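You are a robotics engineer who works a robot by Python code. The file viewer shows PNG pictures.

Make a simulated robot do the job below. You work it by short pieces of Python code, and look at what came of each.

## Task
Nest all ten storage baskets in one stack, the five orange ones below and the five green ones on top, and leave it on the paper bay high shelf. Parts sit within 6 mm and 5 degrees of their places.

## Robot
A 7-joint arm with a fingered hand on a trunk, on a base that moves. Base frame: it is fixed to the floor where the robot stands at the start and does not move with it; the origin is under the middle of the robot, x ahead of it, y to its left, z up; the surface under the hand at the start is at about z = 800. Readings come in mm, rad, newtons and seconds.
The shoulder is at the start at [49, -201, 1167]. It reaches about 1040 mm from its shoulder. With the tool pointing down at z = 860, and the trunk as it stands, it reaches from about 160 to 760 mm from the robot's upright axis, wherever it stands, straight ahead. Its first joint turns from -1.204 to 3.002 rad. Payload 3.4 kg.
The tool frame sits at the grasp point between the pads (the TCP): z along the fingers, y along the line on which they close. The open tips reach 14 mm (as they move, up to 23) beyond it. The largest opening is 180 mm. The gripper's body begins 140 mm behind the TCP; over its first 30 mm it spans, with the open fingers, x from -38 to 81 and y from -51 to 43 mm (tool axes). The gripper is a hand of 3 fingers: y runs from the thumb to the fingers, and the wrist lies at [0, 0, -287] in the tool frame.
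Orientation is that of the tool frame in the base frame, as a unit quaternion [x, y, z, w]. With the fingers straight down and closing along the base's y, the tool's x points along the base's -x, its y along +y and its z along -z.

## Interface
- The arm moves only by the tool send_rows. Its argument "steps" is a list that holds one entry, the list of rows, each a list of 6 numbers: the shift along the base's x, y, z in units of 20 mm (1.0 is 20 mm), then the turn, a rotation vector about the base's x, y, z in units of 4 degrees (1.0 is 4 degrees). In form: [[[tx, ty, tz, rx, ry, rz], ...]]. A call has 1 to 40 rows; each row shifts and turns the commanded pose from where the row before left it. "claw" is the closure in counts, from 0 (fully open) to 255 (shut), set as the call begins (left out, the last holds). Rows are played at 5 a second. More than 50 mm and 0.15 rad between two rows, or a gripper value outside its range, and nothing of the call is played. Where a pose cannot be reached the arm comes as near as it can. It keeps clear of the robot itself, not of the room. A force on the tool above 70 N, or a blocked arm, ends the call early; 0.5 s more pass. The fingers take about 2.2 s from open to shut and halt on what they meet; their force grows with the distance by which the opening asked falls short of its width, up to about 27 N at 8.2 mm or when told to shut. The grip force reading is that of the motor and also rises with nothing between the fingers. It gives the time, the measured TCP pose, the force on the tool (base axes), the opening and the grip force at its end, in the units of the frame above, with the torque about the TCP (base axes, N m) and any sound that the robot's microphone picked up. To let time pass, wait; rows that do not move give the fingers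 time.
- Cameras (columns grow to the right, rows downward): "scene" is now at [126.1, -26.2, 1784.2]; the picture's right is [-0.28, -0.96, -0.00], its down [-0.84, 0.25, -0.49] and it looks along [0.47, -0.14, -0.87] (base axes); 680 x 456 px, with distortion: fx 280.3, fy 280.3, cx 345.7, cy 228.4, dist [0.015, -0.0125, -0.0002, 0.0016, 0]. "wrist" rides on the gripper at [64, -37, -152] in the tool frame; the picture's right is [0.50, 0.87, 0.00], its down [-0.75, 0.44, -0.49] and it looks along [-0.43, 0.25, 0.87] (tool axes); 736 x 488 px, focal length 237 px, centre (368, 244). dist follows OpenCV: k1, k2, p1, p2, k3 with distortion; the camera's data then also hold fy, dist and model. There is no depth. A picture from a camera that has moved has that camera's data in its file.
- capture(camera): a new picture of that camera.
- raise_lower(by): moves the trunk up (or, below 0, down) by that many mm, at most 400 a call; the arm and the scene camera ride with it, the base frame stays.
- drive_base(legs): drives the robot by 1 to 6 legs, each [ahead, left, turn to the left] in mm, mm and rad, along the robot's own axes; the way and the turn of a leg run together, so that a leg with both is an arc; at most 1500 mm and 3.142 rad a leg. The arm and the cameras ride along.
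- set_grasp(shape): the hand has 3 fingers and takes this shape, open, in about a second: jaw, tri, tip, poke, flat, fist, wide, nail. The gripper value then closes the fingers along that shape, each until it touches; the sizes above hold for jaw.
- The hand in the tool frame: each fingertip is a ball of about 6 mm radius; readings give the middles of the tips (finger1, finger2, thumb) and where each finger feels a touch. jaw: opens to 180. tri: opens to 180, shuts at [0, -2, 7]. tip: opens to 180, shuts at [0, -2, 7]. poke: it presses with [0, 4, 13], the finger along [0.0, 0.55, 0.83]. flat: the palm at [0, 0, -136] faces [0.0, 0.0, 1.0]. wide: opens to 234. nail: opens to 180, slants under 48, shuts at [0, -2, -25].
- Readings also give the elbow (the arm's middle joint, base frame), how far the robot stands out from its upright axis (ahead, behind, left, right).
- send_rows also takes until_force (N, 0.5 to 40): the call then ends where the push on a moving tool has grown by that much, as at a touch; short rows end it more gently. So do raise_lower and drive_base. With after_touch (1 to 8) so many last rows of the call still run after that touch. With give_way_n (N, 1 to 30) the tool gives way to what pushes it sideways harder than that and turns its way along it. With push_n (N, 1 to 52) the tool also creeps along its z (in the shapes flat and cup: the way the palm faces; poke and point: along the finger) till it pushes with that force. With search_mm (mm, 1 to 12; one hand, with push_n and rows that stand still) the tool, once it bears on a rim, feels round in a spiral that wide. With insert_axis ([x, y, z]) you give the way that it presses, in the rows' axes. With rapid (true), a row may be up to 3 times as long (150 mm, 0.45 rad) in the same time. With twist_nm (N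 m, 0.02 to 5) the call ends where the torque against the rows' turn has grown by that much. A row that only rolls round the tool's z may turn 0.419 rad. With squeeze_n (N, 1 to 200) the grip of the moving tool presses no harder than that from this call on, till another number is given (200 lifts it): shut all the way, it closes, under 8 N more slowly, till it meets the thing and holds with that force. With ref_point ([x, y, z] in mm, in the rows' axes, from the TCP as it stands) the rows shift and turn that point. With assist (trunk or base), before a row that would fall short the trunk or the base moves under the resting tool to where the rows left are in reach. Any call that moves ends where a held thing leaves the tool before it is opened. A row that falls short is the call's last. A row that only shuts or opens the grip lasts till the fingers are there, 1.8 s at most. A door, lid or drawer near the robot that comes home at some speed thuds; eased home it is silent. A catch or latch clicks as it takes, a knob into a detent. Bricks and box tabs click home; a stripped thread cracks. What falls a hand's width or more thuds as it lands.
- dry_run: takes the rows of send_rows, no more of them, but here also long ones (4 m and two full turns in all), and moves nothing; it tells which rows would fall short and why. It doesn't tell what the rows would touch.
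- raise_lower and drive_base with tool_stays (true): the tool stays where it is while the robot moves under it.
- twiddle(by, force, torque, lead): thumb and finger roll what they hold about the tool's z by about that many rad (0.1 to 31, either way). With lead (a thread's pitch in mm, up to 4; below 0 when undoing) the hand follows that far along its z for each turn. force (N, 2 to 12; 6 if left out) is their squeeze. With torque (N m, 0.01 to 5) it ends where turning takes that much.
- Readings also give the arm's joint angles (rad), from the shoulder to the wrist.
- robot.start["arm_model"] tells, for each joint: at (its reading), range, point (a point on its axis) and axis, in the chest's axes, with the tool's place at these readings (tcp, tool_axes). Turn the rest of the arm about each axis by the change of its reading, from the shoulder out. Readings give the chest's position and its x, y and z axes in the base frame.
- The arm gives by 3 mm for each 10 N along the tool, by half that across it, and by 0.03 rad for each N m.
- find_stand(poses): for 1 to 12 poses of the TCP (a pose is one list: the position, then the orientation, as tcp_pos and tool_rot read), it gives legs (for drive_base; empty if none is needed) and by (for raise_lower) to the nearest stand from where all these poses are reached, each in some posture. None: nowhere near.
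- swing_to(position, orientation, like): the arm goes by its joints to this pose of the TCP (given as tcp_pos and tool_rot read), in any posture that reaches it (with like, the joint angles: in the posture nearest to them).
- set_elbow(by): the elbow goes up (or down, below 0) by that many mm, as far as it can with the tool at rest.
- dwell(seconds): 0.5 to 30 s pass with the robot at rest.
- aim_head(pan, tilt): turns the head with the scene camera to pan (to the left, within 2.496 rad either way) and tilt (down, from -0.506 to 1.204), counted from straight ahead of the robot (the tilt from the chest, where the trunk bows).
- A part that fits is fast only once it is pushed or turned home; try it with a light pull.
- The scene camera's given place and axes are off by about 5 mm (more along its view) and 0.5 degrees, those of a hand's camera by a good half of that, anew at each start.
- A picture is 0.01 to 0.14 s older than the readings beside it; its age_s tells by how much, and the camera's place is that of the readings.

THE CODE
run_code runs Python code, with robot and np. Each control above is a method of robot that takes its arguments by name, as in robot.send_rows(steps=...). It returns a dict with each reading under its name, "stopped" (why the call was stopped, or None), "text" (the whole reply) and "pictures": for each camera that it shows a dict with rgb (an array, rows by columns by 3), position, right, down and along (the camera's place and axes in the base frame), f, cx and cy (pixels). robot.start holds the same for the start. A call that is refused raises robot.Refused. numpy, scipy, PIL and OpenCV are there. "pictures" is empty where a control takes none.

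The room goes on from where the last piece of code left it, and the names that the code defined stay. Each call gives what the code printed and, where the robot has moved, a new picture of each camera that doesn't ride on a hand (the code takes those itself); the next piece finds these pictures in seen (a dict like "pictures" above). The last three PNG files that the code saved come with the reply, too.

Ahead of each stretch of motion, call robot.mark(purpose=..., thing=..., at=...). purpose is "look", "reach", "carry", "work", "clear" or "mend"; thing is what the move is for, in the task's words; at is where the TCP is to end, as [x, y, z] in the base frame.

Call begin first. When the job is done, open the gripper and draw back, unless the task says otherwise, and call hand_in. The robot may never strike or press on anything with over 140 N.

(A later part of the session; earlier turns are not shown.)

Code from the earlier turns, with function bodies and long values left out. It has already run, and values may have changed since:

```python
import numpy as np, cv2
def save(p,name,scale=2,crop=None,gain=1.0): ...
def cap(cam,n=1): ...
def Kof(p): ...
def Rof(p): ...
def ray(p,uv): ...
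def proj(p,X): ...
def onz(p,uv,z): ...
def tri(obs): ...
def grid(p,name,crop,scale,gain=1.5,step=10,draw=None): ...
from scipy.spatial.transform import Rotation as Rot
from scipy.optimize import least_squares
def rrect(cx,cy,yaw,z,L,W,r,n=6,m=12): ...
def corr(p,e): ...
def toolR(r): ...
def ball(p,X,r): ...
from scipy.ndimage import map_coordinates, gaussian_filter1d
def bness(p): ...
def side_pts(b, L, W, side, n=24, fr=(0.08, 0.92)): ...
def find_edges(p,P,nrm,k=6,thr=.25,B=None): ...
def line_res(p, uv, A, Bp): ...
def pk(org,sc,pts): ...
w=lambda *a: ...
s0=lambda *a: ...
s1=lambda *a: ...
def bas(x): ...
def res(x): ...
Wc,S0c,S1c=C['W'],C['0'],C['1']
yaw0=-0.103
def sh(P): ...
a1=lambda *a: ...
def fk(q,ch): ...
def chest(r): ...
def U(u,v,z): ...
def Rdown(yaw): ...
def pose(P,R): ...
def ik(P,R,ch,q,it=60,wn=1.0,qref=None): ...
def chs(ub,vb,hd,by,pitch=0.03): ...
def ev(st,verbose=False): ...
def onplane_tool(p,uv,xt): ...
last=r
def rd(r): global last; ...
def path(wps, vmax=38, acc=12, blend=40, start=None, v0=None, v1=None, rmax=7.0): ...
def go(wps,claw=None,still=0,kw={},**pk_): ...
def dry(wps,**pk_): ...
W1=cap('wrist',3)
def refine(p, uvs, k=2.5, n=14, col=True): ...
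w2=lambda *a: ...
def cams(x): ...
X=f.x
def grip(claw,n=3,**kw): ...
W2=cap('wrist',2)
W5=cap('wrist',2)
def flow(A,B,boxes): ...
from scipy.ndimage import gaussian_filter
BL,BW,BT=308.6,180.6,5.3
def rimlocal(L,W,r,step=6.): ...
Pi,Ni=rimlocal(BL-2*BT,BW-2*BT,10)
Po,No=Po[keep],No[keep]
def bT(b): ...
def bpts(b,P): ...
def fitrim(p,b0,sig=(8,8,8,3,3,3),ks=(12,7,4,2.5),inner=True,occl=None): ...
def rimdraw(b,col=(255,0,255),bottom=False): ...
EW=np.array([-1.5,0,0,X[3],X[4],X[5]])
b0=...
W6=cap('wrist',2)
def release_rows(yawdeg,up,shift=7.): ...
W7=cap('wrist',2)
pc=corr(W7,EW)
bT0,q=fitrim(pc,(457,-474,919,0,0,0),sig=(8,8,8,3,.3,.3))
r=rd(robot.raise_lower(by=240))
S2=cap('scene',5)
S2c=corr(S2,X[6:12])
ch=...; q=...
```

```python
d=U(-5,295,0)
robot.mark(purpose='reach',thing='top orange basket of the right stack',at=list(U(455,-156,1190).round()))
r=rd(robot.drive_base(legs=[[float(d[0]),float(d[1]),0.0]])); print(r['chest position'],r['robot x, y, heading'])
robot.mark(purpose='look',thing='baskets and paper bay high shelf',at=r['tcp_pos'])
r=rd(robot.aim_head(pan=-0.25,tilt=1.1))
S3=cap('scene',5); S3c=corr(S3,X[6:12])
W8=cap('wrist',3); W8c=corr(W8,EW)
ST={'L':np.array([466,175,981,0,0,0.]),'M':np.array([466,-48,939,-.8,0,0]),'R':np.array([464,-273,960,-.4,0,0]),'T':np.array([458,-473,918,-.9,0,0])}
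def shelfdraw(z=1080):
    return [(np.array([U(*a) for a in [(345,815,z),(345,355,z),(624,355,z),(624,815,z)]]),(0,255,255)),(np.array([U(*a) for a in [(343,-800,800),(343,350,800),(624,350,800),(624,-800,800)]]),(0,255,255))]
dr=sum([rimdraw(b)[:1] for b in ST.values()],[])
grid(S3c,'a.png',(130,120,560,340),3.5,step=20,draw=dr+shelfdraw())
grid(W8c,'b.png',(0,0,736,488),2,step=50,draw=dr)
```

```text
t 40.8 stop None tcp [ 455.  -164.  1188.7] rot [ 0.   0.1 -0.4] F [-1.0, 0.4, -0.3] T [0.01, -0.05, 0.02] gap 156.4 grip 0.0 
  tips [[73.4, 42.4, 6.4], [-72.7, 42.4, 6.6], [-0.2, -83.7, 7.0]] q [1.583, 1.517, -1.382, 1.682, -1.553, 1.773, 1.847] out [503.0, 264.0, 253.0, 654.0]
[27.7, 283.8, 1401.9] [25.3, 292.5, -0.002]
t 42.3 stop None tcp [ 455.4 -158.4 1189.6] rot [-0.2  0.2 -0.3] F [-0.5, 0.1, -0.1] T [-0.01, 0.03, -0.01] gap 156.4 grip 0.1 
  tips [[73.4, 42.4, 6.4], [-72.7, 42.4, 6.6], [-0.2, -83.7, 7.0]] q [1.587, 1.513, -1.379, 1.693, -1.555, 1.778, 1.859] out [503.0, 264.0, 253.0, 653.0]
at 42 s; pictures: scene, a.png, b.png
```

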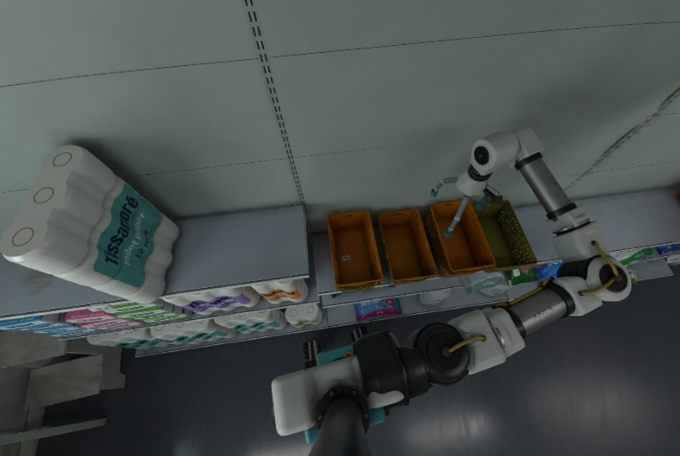

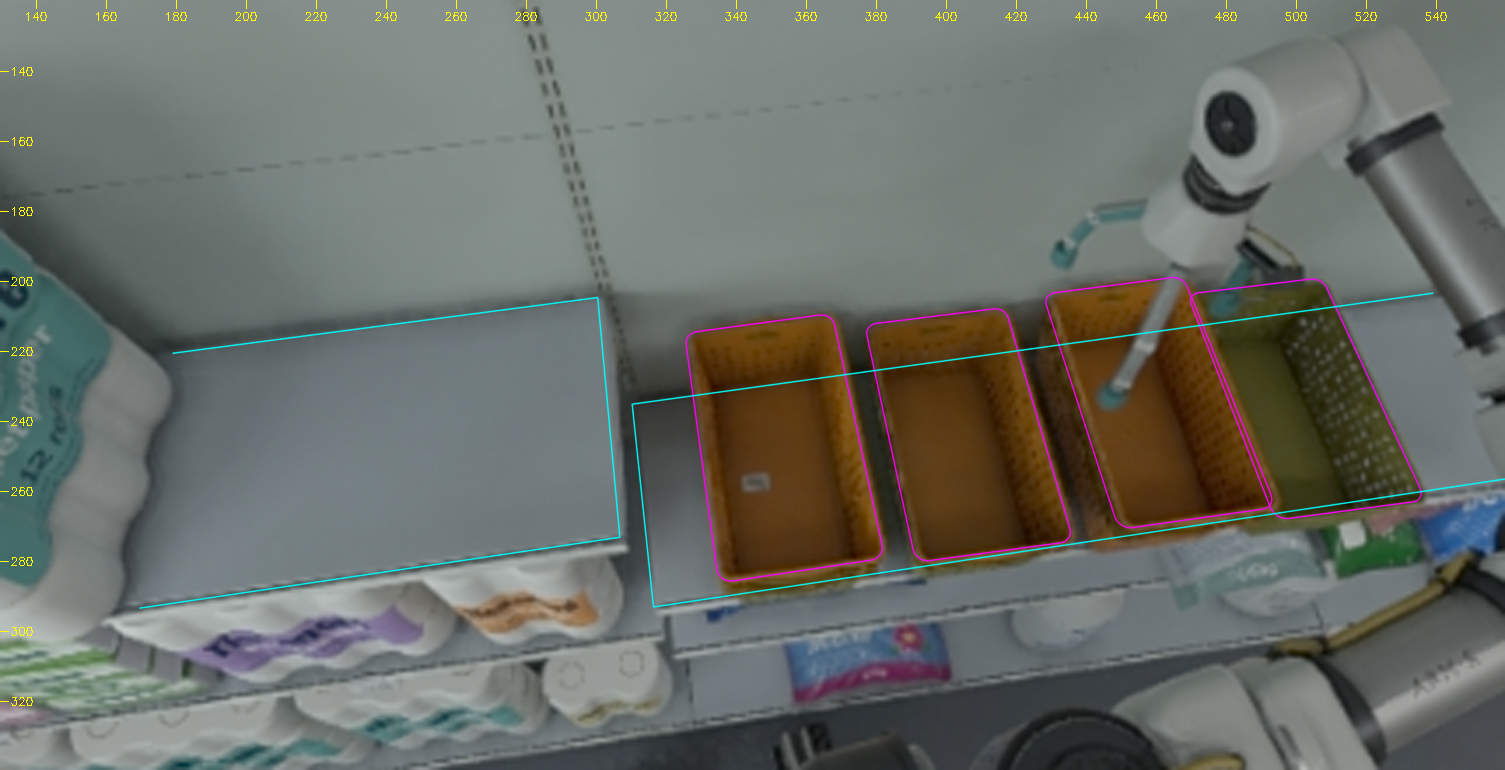

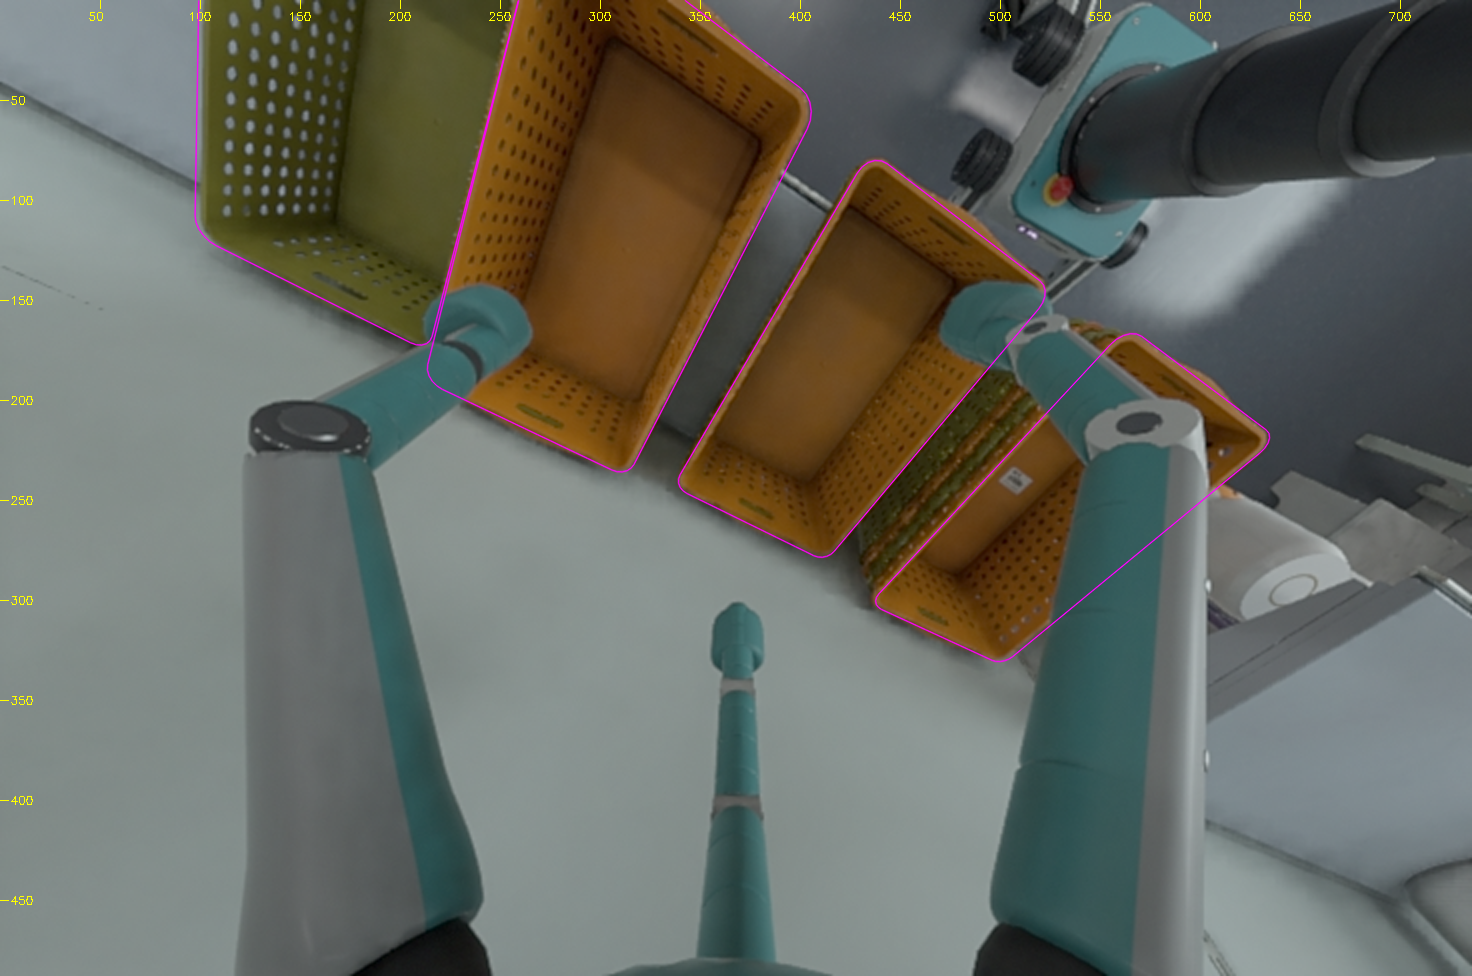

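```python
def fitrim(p,b0,sig=(8,8,8,3,.05,.05),ks=(10,6,4,2.5),inner=True):
    I=p['rgb'].astype(float); I=255*(I/255)**.6; I=np.stack([gaussian_filter(I[...,c],.7) for c in range(3)],-1); H,W_=I.shape[:2]
    A=p['rgb'].astype(float); B=bness(p); teal=(A[...,2]>A[...,0]*1.25+3)&(A[...,1]>A[...,0]*1.25+3)
    teal=cv2.dilate(cv2.morphologyEx(teal.astype(np.uint8),cv2.MORPH_OPEN,np.ones((5,5))),np.ones((7,7)))>0
    b=np.array(b0,float); b0=b.copy()
    for k in ks:
        sets=[(Po,No,1)]+([(Pi,Ni,0)] if inner and k<=4 else []); PP=[];QQ=[];NN=[];WW=[]
        for P,N,outer in sets:
            Xw=bpts(b,P); ok=(Xw-p['position'])@p['along']>20
            P,N,Xw=P[ok],N[ok],Xw[ok]
            uv=proj(p,Xw); tt=proj(p,bpts(b,P+np.c_[-N[:,1],N[:,0],0*N[:,0]]))-uv; tt/=np.linalg.norm(tt,axis=1)[:,None]; n=np.c_[tt[:,1],-tt[:,0]]
            sc=((proj(p,bpts(b,P+N))-uv)*n).sum(1); n*=np.sign(sc)[:,None]
            ss=np.arange(-k,k+.01,.25)
            for Pl,q,m,t_,c_ in zip(P,uv,n,tt,np.abs(sc)):
                if not(3<q[0]<W_-4 and 3<q[1]<H-4) or teal[int(q[1]),int(q[0])]: continue
                if not outer and c_*BT<4: continue
                qi=np.clip(q-m*(k+1),0,[W_-1,H-1]).astype(int)
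                if B[qi[1],qi[0]]<.3: continue
                prof=0
                for dt in (-1.5,0,1.5):
                    xy=q+t_*dt+np.outer(ss,m); prof=prof+np.array([map_coordinates(I[...,c],[xy[:,1],xy[:,0]],order=1,mode='nearest') for c in range(3)])
                G=np.gradient(prof/3,axis=1)*4; g=np.linalg.norm(G,axis=0); Gh=G[0]-G[2]
                if outer:
                    qo=np.clip(q+m*(k+1),0,[W_-1,H-1]).astype(int)
                    if B[qo[1],qo[0]]<.15: g=np.maximum(-Gh,0)*1.5
                else: g=np.maximum(G.sum(0),0)/1.7
                i=int(np.argmax(g*np.exp(-.5*(ss/k/1.2)**2)))
                if 0<i<len(ss)-1 and g[i]>2.5: PP.append(Pl);QQ.append(q+ss[i]*m);NN.append(m);WW.append(min(1,g[i]/10)*(1 if outer else .6))
        PP,QQ,NN,WW=map(np.array,(PP,QQ,NN,WW)); fs=max(.6,k/5)
        def fn(x):
            e=((proj(p,bpts(x,PP))-QQ)*NN).sum(1); return np.r_[np.sign(e)*fs*np.sqrt(np.log1p((e/fs)**2))*WW,(x-b0)/np.array(sig)]
        b=least_squares(fn,b).x
    e=np.abs(((proj(p,bpts(b,PP))-QQ)*NN).sum(1))
    return b,(len(e),int((e<1).sum()))
for k in ST:
    b,q=fitrim(W8c,ST[k],ks=(4,2.5)); print(k,b.round(1),q)
for nm,p,bb in [('W1',W1,(467,-48,960,-.8,0,0)),('W2',W2,(467,-48,960,-.8,0,0)),('W5',W5,(467,-48,960,-.8,0,0)),('W6',W6,(458,-474,918,0,0,0)),('W7',W7,(458,-474,918,0,0,0))]:
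    b,q=fitrim(corr(p,EW),bb); print(nm,b.round(1),q)
BH=118.5; PITCH=21.0; DEP=37.; OFF=17.5; ZH=1080.
shell=np.vstack([rrect(0,0,0,-d,BL-(0 if d==0 else 6+.2*d),BW-(0 if d==0 else 6+.2*d),14,n=3,m=6) for d in (0,30,60,90,BH)]+[[[BL/2+8,0,0],[-BL/2-8,0,0]]])
def clearance(Q,stacks,skip0=None,skip1=None):
    # Q rows (u,v,z,yaw) of the TCP; returns least clearances of the carried basket
    Qd=np.array([np.interp(np.linspace(0,len(Q)-1,4*len(Q)),np.arange(len(Q)),Q[:,j]) for j in range(4)]).T; out={}
    def upd(k,v): out[k]=round(float(min(out.get(k,1e9),v)),1)
    for u,v,z,y in Qd:
        Rz=Rot.from_euler('z',y,degrees=True).as_matrix(); P=(shell+[0,-OFF,DEP])@Rz.T+[u,v,z]
        upd('wall',628-P[:,0].max()); upd('robot',P[:,0].min()-150)
        d=np.maximum(np.c_[340-P[:,0],353-P[:,1],P[:,2]-ZH],0); upd('high shelf',np.linalg.norm(d,axis=1).min()); upd('pack',800-P[:,1].max())
        for k,b in stacks.items():
            if b[2]<900: continue
            Pl=(P-b[:3])@Rot.from_euler('z',b[3],degrees=True).as_matrix()
            o=np.linalg.norm(np.maximum(np.c_[abs(Pl[:,0])-BL/2-8,abs(Pl[:,1])-BW/2,Pl[:,2]],0),axis=1)
            ins=np.linalg.norm(np.c_[np.maximum(np.minimum(BL/2-BT-abs(Pl[:,0]),BW/2-BT-abs(Pl[:,1])),0),np.maximum(Pl[:,2],0)],axis=1)
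            if P[:,2].min()<b[2]-60 and np.hypot(*(P.mean(0)-b[:3])[:2])<30: continue
            upd(k,np.maximum(o,np.where(Pl[:,2]>-12,ins,np.where(o>0,0,99))).min())
    return out
HU,HV=484.,525.
wps=[(456,-255.5,1062,0,40),(418,60,1205,45,200),(HU-OFF,HV,1205,90,45),(HU-OFF,HV,1176,90)]
rows=path(wps,start=(464,-251,923,0),vmax=40,acc=9); st=dict(ST); st['R']=ST['R']-[0,0,21,0,0,0]
print(len(rows),clearance(path.Q,st))
pre=path([(464,-251,1000,0),(464,-251,923,0)],vmax=48,acc=40)
print(robot.dry_run(steps=[pre+path(wps,start=(464,-251,923,0),vmax=60,acc=40)])['text'])
```

```text
L [466.7 172.  981.9  -0.7  -0.    0. ] (122, 114)
M [464.8 -50.9 942.3  -0.5   0.    0. ] (154, 141)
R [ 464.8 -273.7  962.3   -0.1   -0.     0. ] (159, 154)
T [ 463.  -478.4  908.4   -0.3    0.     0. ] (108, 78)
W1 [466.7 -48.1 961.6  -1.1  -0.    0. ] (141, 104)
W2 [465.9 -48.6 959.9  -1.2  -0.    0. ] (112, 75)
W5 [467.6 -49.9 960.4  -0.7  -0.    0. ] (107, 63)
W6 [ 458.1 -476.2  917.8   -0.    -0.     0. ] (110, 80)
W7 [ 458.4 -472.6  915.8   -0.7   -0.     0. ] (147, 106)
28 {'wall': 1.7, 'robot': 116.3, 'high shelf': 14.5, 'pack': 112.7, 'L': 93.5, 'M': 43.4, 'T': 30.3, 'R': 2.4}
every row is in reach
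fingertips at the last pose, as now bent (base frame): [[468.0, 407.0, 1170.0], [483.0, 552.0, 1170.0], [601.0, 467.0, 1170.0]]
at 42 s; pictures: scene
```

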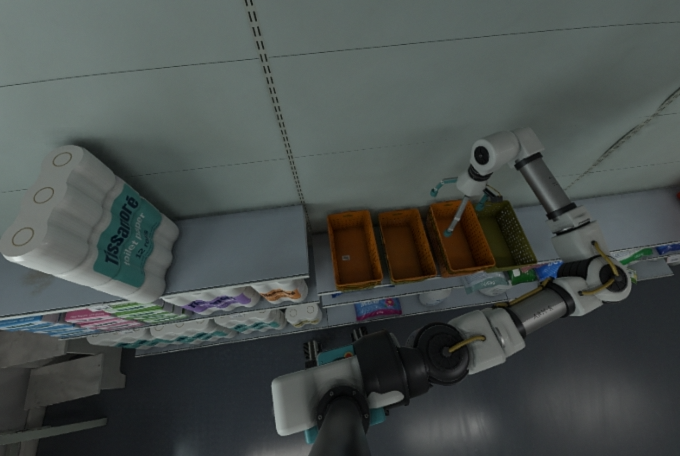

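```python
ST['L'][:4]=[466.5,173,981.5,-.6]; ST['M'][:4]=[465.5,-50,940,-.7]; ST['R'][:4]=[464.8,-273.7,961,-.2]; ST['T'][:4]=[458.5,-473,917.5,-.6]
def cur():
    e=(toolR(last)@Rdown(yaw0).T); return np.r_[sh(np.array(last['tcp_pos'])),np.degrees(np.arctan2(e[1,0],e[0,0]))]
def tcp_for(b,off,dep,xo=0.):
    a=np.radians(b[3]); return np.array([b[0]-np.sin(a)*off+np.cos(a)*xo,b[1]+np.cos(a)*off+np.sin(a)*xo,b[2]-dep,b[3]])
def pick(k,thing,via=(),pre=None,claw=85):
    g=tcp_for(ST[k],22.5,38)
    robot.mark(purpose='reach',thing=thing,at=list(U(*g[:3]).round()))
    go(list(via)+[(g[0],g[1],g[2]+115,g[3],62),tuple(g)],claw=claw,vmax=44,acc=10)
    if last['stopped']: return False
    pc=corr(cap('wrist',2),EW); b,q=fitrim(pc,ST[k],ks=(7,4,2.5)); c=cur()
    print('seen',b.round(1),q,'tcp-basket',(c[:3]-b[:3]).round(1))
    if np.abs(c[:3]-b[:3]-[0,22.5,-38]).max()>5.5:
        grid(pc,'a.png',(0,0,736,488),2,step=50,draw=rimdraw(b,bottom=True)); return False
    grip(8,4)
    return last['stopped'] is None and 'touch' in last and all(t is not None for t in last['touch'])
ok=pick('R','top orange basket of the right stack'); print(ok)
pc=corr(cap('wrist',2),EW); grid(pc,'a.png',(0,0,736,488),2,step=50,draw=rimdraw(ST['R'],bottom=True))
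```

```text
t 45.1 stop None tcp [ 464.1 -250.4  923. ] rot [-0.1  0.1 -0.2] F [0.2, 0.4, -0.4] T [0.0, -0.02, 0.02] gap 156.4 grip 0.1 
  tips [[73.4, 42.4, 6.4], [-72.7, 42.4, 6.6], [-0.2, -83.7, 7.0]] q [1.15, 1.459, -1.609, 1.361, -1.529, 1.112, 1.573] out [502.0, 265.0, 253.0, 697.0]
  >> joints allow a turn about the tool's z of: [1.396, -4.538]
seen [ 465.7 -275.2  959.3   -0.4   -0.     0. ] (119, 74) tcp-basket [ -1.6  24.8 -36.3]
t 51.5 stop None tcp [ 464.1 -250.4  923.2] rot [-0.5  0.  -0.3] F [0.4, -1.1, -0.6] T [-0.19, 0.03, 0.0] gap 190.9 grip 0.0 
  tips [[105.0, 59.4, -8.6], [-105.9, 59.5, -9.3], [-0.3, -91.4, 4.8]] q [1.15, 1.461, -1.609, 1.367, -1.538, 1.11, 1.581] out [530.0, 265.0, 253.0, 696.0]
  >> mean force: [-0.05, -0.75, -0.17]
  >> touch: [[108.5, 66.0, -3.5], [-108.2, 65.5, -4.1], [-0.8, -96.5, 7.8]]
  >> joints allow a turn about the tool's z of: [1.396, -4.538]
True
at 52 s; pictures: scene, a.png
```

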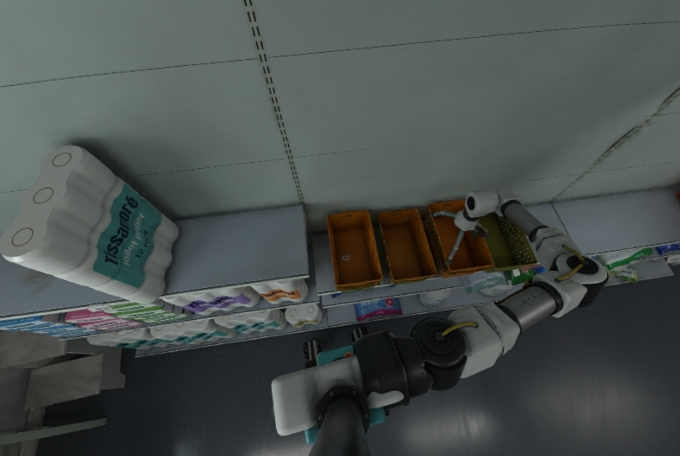

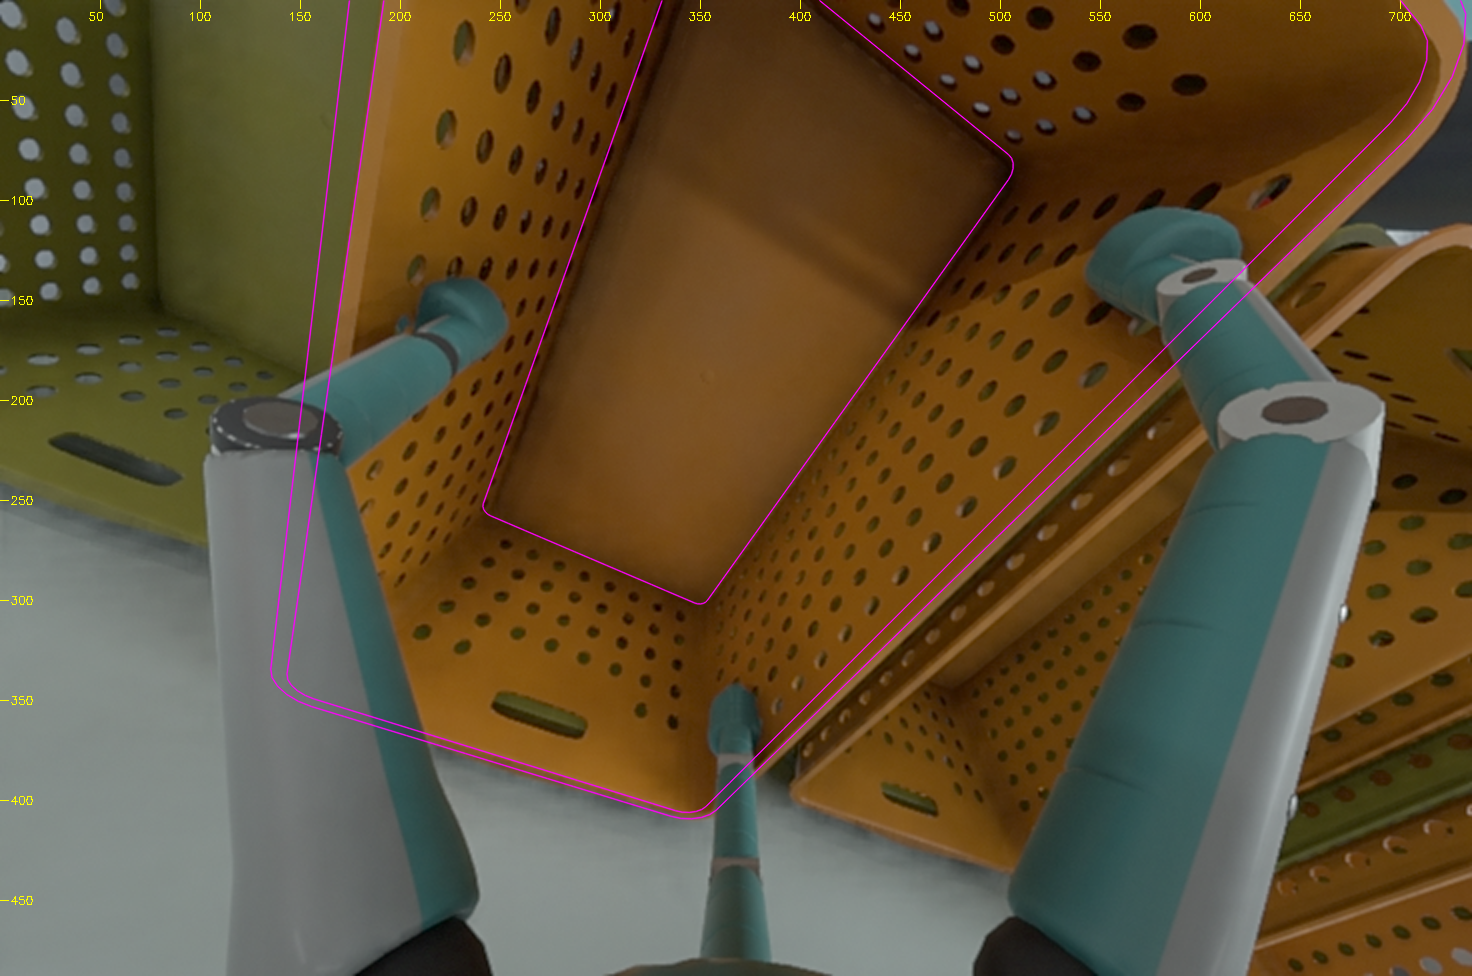

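```python
def held():
    c=cur(); t=last.get('touch')
    off=-((t[0][1]+t[1][1])/2+t[2][1])/2 if t and all(x is not None for x in t) else OFF
    a=np.radians(c[3]); b0=np.array([c[0]+np.sin(a)*off,c[1]-np.cos(a)*off,c[2]+36,c[3],0,0])
    pc=corr(cap('wrist',2),EW); b,q=fitrim(pc,b0,sig=(6,2,5,2,.7,.7),ks=(8,5,3.5,2.5))
    d=Rot.from_euler('z',-c[3],degrees=True).as_matrix()@(b[:3]-c[:3])
    print('held',b.round(1),q,'in hand (along, across, up)',d.round(1),'touch off',round(off,1))
    grid(pc,'a.png',(0,0,736,488),2,step=50,draw=rimdraw(b,bottom=True)); return b,d
robot.mark(purpose='carry',thing='first orange basket, to the paper bay high shelf',at=list(U(HU-17,HV,1162).round()))
wps=[(463,-256,945,-.2,12),(456,-256,1062,0,40),(418,60,1205,45,200),(HU-17,HV,1210,90,45),(HU-17,HV,1182,90)]
go(wps,vmax=38,acc=8,still=3)
ST['R'][2]-=PITCH
b,d=held()
S=corr(cap('scene',3),X[6:12]); grid(S,'b.png',(130,120,560,340),3.5,step=20,draw=rimdraw(b)[:1]+shelfdraw())
```

```text
t 59.4 stop None tcp [ 466.7  527.6 1183.1] rot [ 0.4  0.1 90.1] F [0.2, -0.3, -1.8] T [0.0, 0.05, 0.01] gap 191.0 grip 0.0 
  tips [[103.4, 59.9, -9.0], [-105.1, 60.5, -9.0], [-0.3, -91.4, 4.8]] q [1.55, -0.026, -1.412, 1.208, -1.644, 1.709, 1.33] out [605.0, 260.0, 303.0, 263.0]
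  >> mean force: [0.0, 0.24, -1.53]
  >> touch: [[108.5, 65.3, -3.9], [-107.6, 66.2, -3.7], [0.6, -95.9, 5.8]]
  >> joints allow a turn about the tool's z of: [1.745, -4.189]
held [ 484.9  528.9 1219.    89.7    0.    -0.2] (122, 100) in hand (along, across, up) [  1.3 -18.2  35.9] touch off 15.1
at 62 s; pictures: scene, a.png, b.png
```

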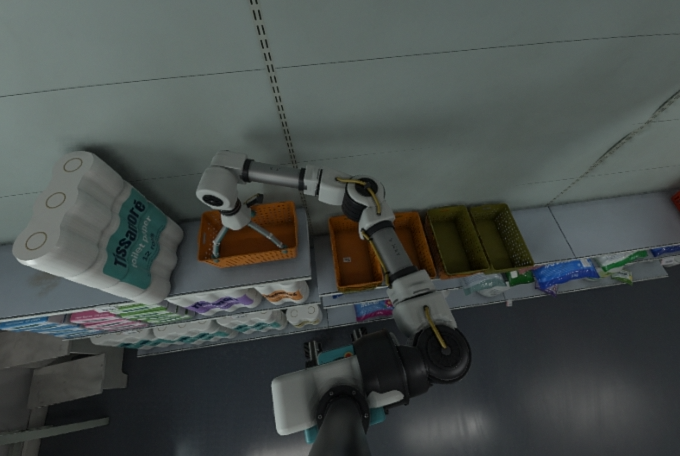

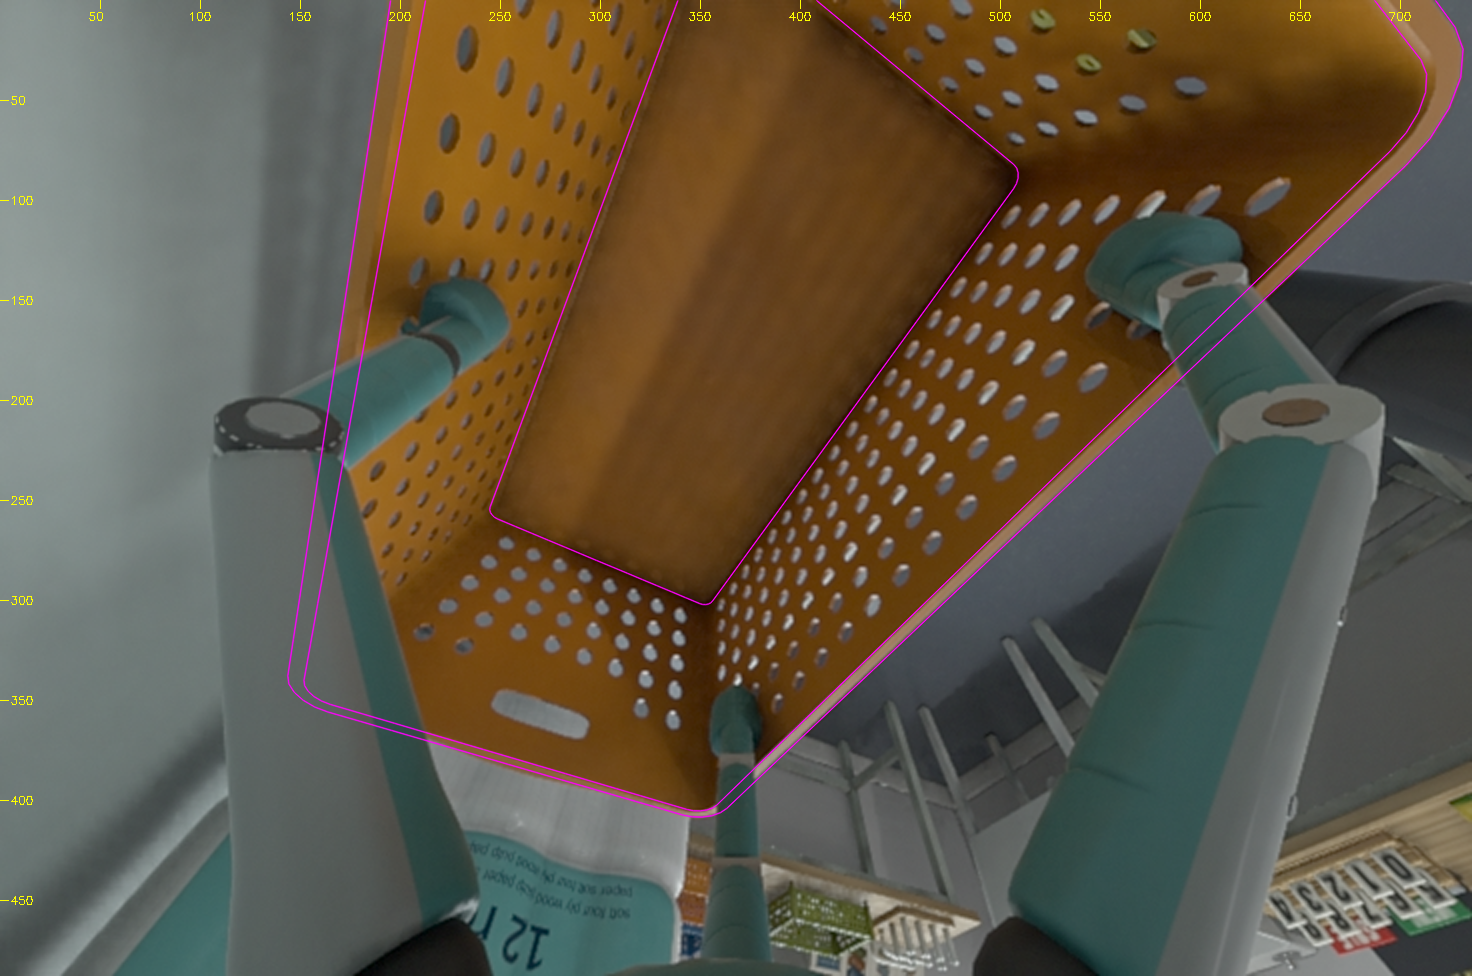

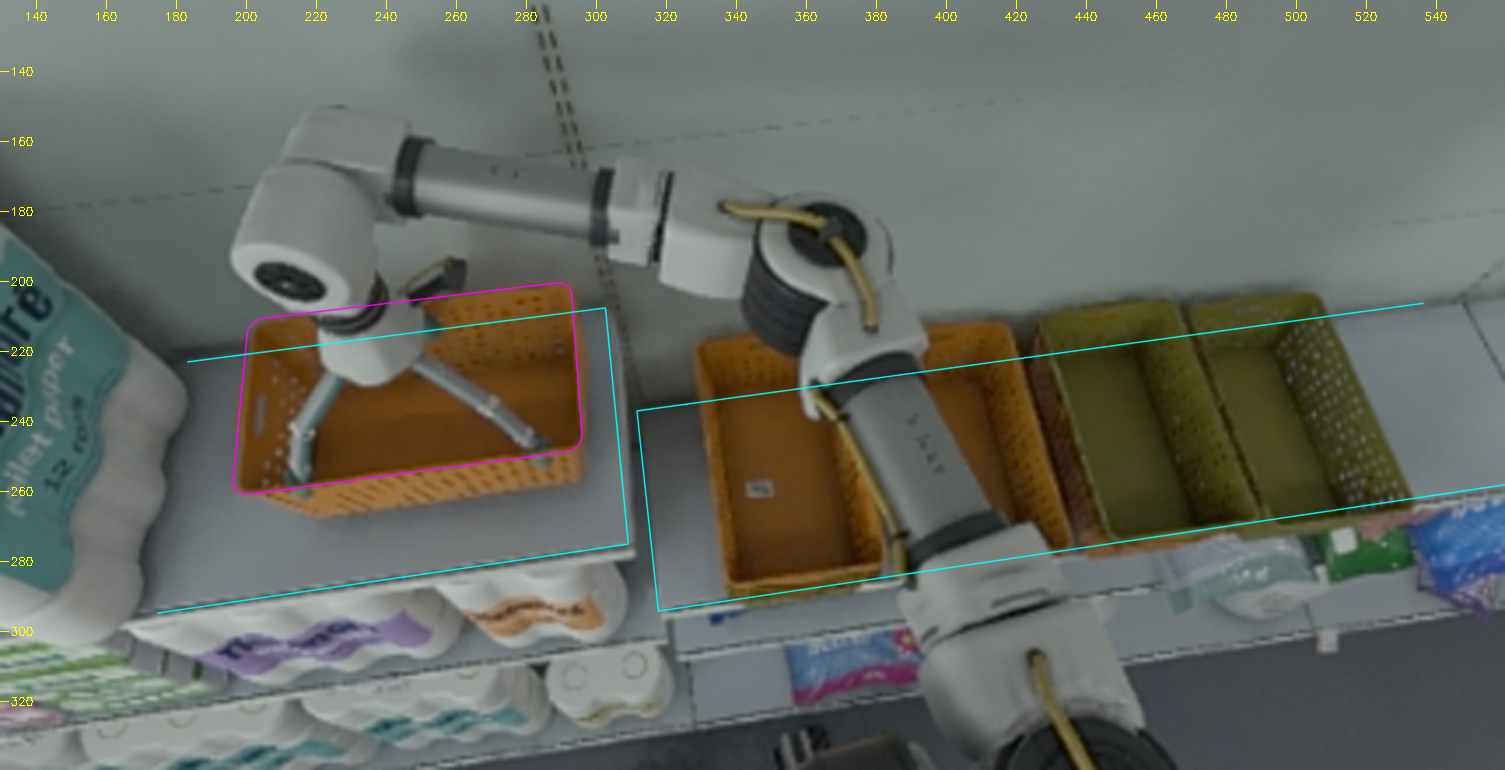

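```python
c=cur()
go([(c[0],c[1],1152,90)],vmax=3.5,acc=6,kw=dict(until_force=2.5))
c=cur(); print(c)
if last['stopped'] and c[2]<1168:
    robot.mark(purpose='clear',thing='first orange basket on the high shelf',at=list(U(c[0]-9,c[1],c[2]+72).round()))
    rd(robot.send_rows(steps=[release_rows(90,[8,18,26,20],shift=8.)],claw=85))
    pc=corr(cap('wrist',2),EW); bH,q=fitrim(pc,(b[0],b[1],c[2]+36,b[3],0,0)); print(bH.round(1),q)
    grid(pc,'a.png',(0,0,736,488),2,step=50,draw=rimdraw(bH,bottom=True)+shelfdraw())
```

```text
t 65.9 stop stopped in row 9: the force on the tool changed by as much as was asked; the commanded pose now lies on the row's line, as far along as the tool got tcp [ 467.4  527.  1160.2] rot [-0.1 -0.1 89.9] F [-0.6, 1.3, -0.8] T [0.16, -0.08, 0.03] gap 191.0 grip 0.0 
  tips [[104.1, 59.6, -7.7], [-104.5, 59.3, -8.2], [-0.3, -91.4, 4.8]] q [1.525, -0.021, -1.435, 1.222, -1.667, 1.682, 1.335] out [603.0, 259.0, 301.0, 263.0]
  >> touch: [[106.8, 65.3, -3.9], [-107.5, 66.6, -4.2], [-0.5, -96.2, 5.2]]
  >> joints allow a turn about the tool's z of: [1.571, -4.189]
  >> stopped in row 9: the force on the tool changed by as much as was asked; the commanded pose now lies on the row's line, as far along as the tool got
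[ 467.4    527.    1160.2     89.901]
t 67.9 stop None tcp [ 458.9  525.3 1233.7] rot [-0.1  0.4 90.1] F [0.8, 0.0, -0.4] T [-0.01, -0.01, 0.02] gap 156.9 grip 0.0 
  tips [[73.0, 42.1, 6.9], [-72.9, 41.8, 7.3], [-0.5, -85.0, 7.5]] q [1.623, -0.037, -1.375, 1.206, -1.593, 1.775, 1.347] out [597.0, 260.0, 274.0, 264.0]
  >> joints allow a turn about the tool's z of: [1.571, -4.189]
[ 480.4  529.1 1197.    89.5    0.    -0. ] (171, 141)
at 68 s; pictures: scene, a.png
```

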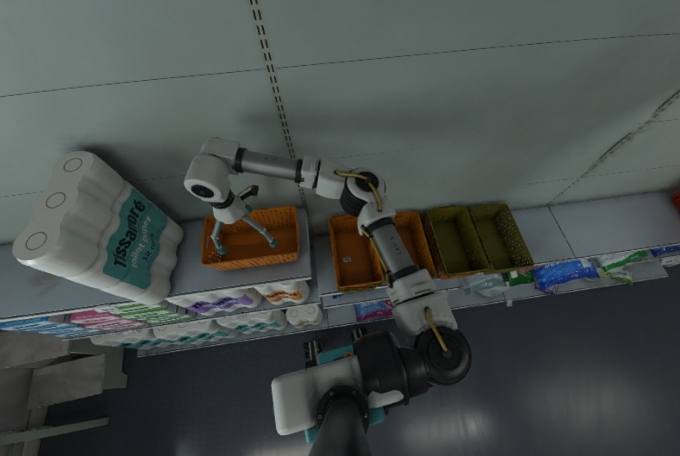

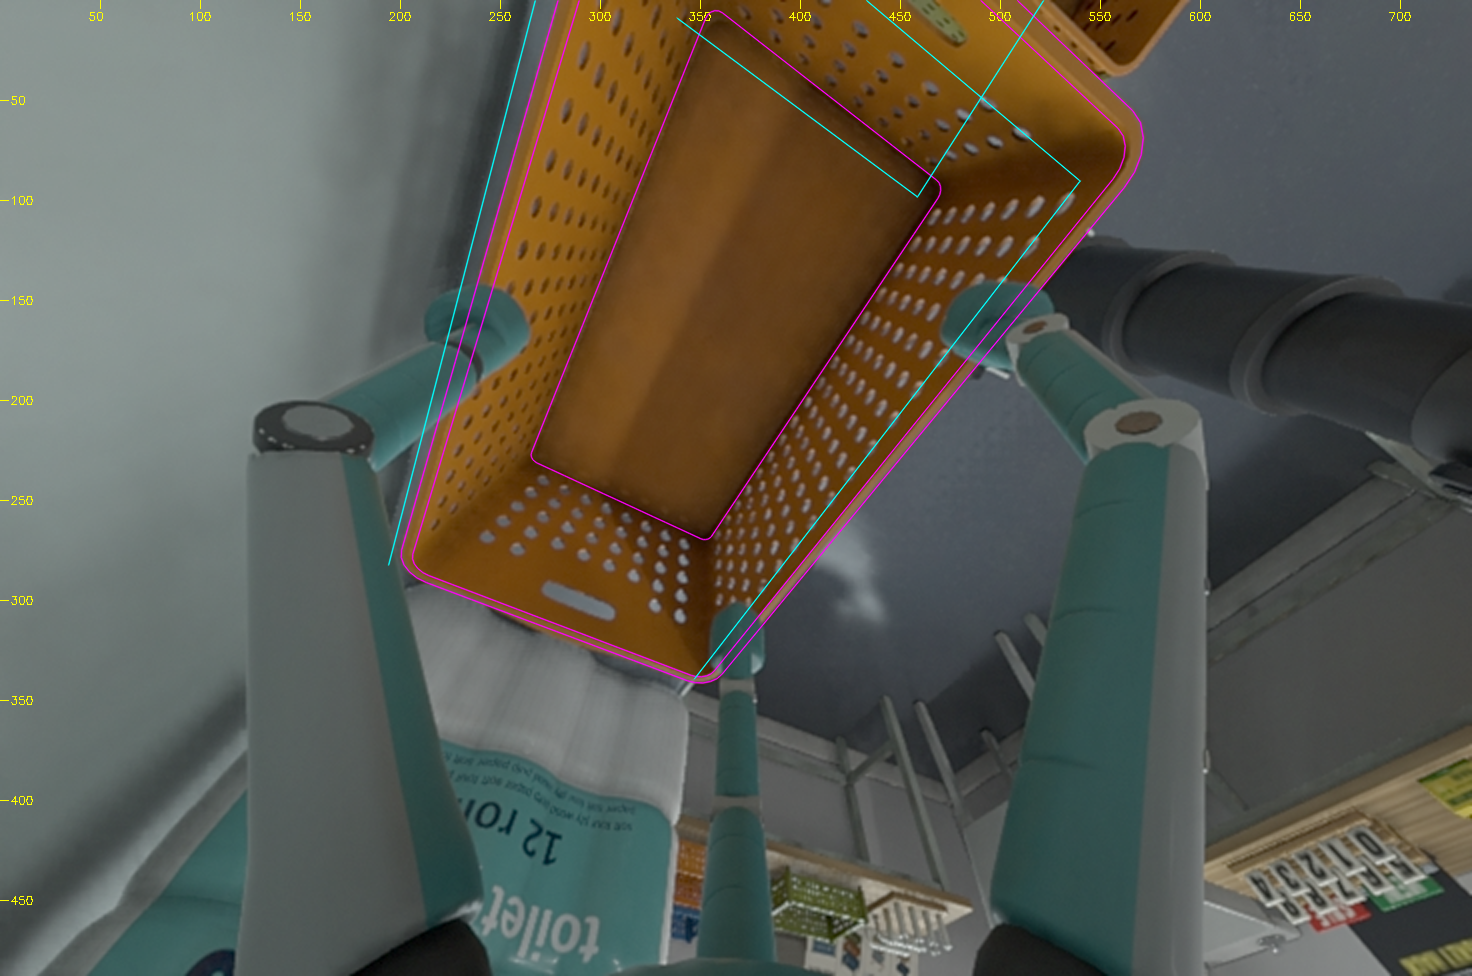

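```python
ST['H']=bH.copy(); OFF=15.5
def pick(k,thing,via=(),claw=85):
    g=tcp_for(ST[k],22.5,38)
    robot.mark(purpose='reach',thing=thing,at=list(U(*g[:3]).round()))
    go(list(via)+[(g[0],g[1],g[2]+115,g[3],62),tuple(g)],claw=claw,vmax=44,acc=10)
    if last['stopped']: return False
    pc=corr(cap('wrist',1),EW); b,q=fitrim(pc,ST[k],ks=(7,4,2.5)); c=cur()
    print('seen',b.round(1),q,'tcp-basket',(c[:3]-b[:3]).round(1))
    if np.abs(c[:3]-b[:3]-[0,23.5,-38]).max()>6:
        grid(pc,'a.png',(0,0,736,488),2,step=50,draw=rimdraw(b,bottom=True)); return False
    sh_=np.clip((c[1]-(b[1]+1.5))-OFF,4,10); d=-toolR(last)[:,1]*sh_/20; d[2]=0
    z6=[0.]*6; h=list(map(float,np.r_[d/2,0,0,0]))
    rd(robot.send_rows(steps=[[z6,h,h,z6,z6]],claw=8))
    return last['stopped'] is None and 'touch' in last and all(t is not None for t in last['touch'])
def toH(k,thing,run=True):
    c=cur(); H=ST['H']; g=tcp_for(H,OFF,0); zc=H[2]+BH-36+34
    up=ST[k][2]-PITCH+BH-36+42
    st={n:b.copy() for n,b in ST.items()}; st[k][2]-=PITCH
    if k=='L': wps=[(c[0]-9,c[1],up,c[3],30),(415,c[1]-50,max(zc-70,1215),25,90),(418,c[1]+15,zc+6,62,70)]
    else: wps=[(c[0]-8,c[1],max(up,1062),c[3],40),(418,max(c[1]+110,70),zc,45,150)]
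    wps+=[(g[0],g[1],zc,g[3],24),(g[0],g[1],zc-22,g[3])]
    path(wps,vmax=40,acc=8); cl=clearance(path.Q,st); print('rows',len(path.Q)-1,cl)
    bad=[n for n,v in cl.items() if n not in(k,'wall') and v<10]
    if bad or not run: print('not run',bad); return False
    robot.mark(purpose='carry',thing=thing,at=list(U(g[0],g[1],H[2]+PITCH-36).round()))
    go(wps,vmax=40,acc=8,still=3); ST[k][2]-=PITCH
    return last['stopped'] is None
if pick('M','orange basket of the middle stack',via=[(448,240,1245,45,150)]):
    if toH('M','second orange basket, into the stack on the high shelf'):
        b,d=held(); print('H',ST['H'])
        S=corr(cap('scene',2),X[6:12]); grid(S,'b.png',(160,140,400,320),6,step=20,draw=rimdraw(b)[:1]+rimdraw(ST['H'],(0,255,0))[:1]+shelfdraw())
```

```text
t 72.7 stop None tcp [464.6 -26.6 901.9] rot [ 0.1 -0.1 -1. ] F [0.4, -0.1, -0.3] T [0.01, -0.02, 0.0] gap 157.0 grip 0.1 
  tips [[73.0, 42.1, 6.9], [-72.9, 41.8, 7.3], [-0.1, -85.1, 7.8]] q [1.187, 1.208, -1.676, 1.672, -1.775, 1.124, 2.21] out [528.0, 264.0, 253.0, 628.0]
  >> joints allow a turn about the tool's z of: [0.698, -5.061]
seen [462.  -49.4 941.3  -0.5  -0.    0. ] (104, 61) tcp-basket [  2.6  22.8 -39.4]
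t 78.7 stop None tcp [466.4 -32.6 902.2] rot [ 0.  0. -1.] F [0.4, 0.8, -0.5] T [-0.07, 0.02, -0.01] gap 188.9 grip 0.0 
  tips [[104.4, 59.2, -8.3], [-105.5, 58.8, -9.1], [-0.3, -90.1, 4.9]] q [1.183, 1.215, -1.674, 1.665, -1.773, 1.124, 2.197] out [556.0, 264.0, 253.0, 628.0]
  >> mean force: [0.23, 0.66, -0.66]
  >> touch: [[107.4, 66.1, -4.3], [-108.2, 65.2, -4.1], [0.9, -97.1, 3.1]]
  >> joints allow a turn about the tool's z of: [0.698, -5.061]
rows 27 {'wall': -0.4, 'robot': 114.6, 'high shelf': 130.0, 'pack': 108.6, 'L': 39.6, 'R': 43.1, 'T': 244.4, 'H': 16.1, 'M': 3.5}
t 85.3 stop None tcp [ 466.6  527.9 1291.5] rot [ 0.2 -0.5 89.6] F [0.1, -0.1, -0.9] T [0.0, 0.02, 0.01] gap 188.4 grip 0.0 
  tips [[103.9, 60.2, -9.4], [-105.5, 58.8, -9.1], [-0.6, -91.8, 4.0]] q [1.836, -0.04, -1.492, 1.122, -1.361, 1.735, 1.302] out [602.0, 260.0, 304.0, 264.0]
  >> mean force: [-0.28, 0.07, -1.48]
  >> touch: [[108.2, 64.9, -3.9], [-108.5, 64.8, -4.6], [-0.4, -98.4, 2.0]]
  >> joints allow a turn about the tool's z of: [1.745, -4.189]
held [ 482.5  529.6 1327.2   89.1   -0.7   -0.4] (109, 88) in hand (along, across, up) [  1.8 -15.8  35.7] touch off 16.8
H [ 480.367  529.058 1196.987   89.542    0.001   -0.004]
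at 87 s; pictures: scene, a.png, b.png
```

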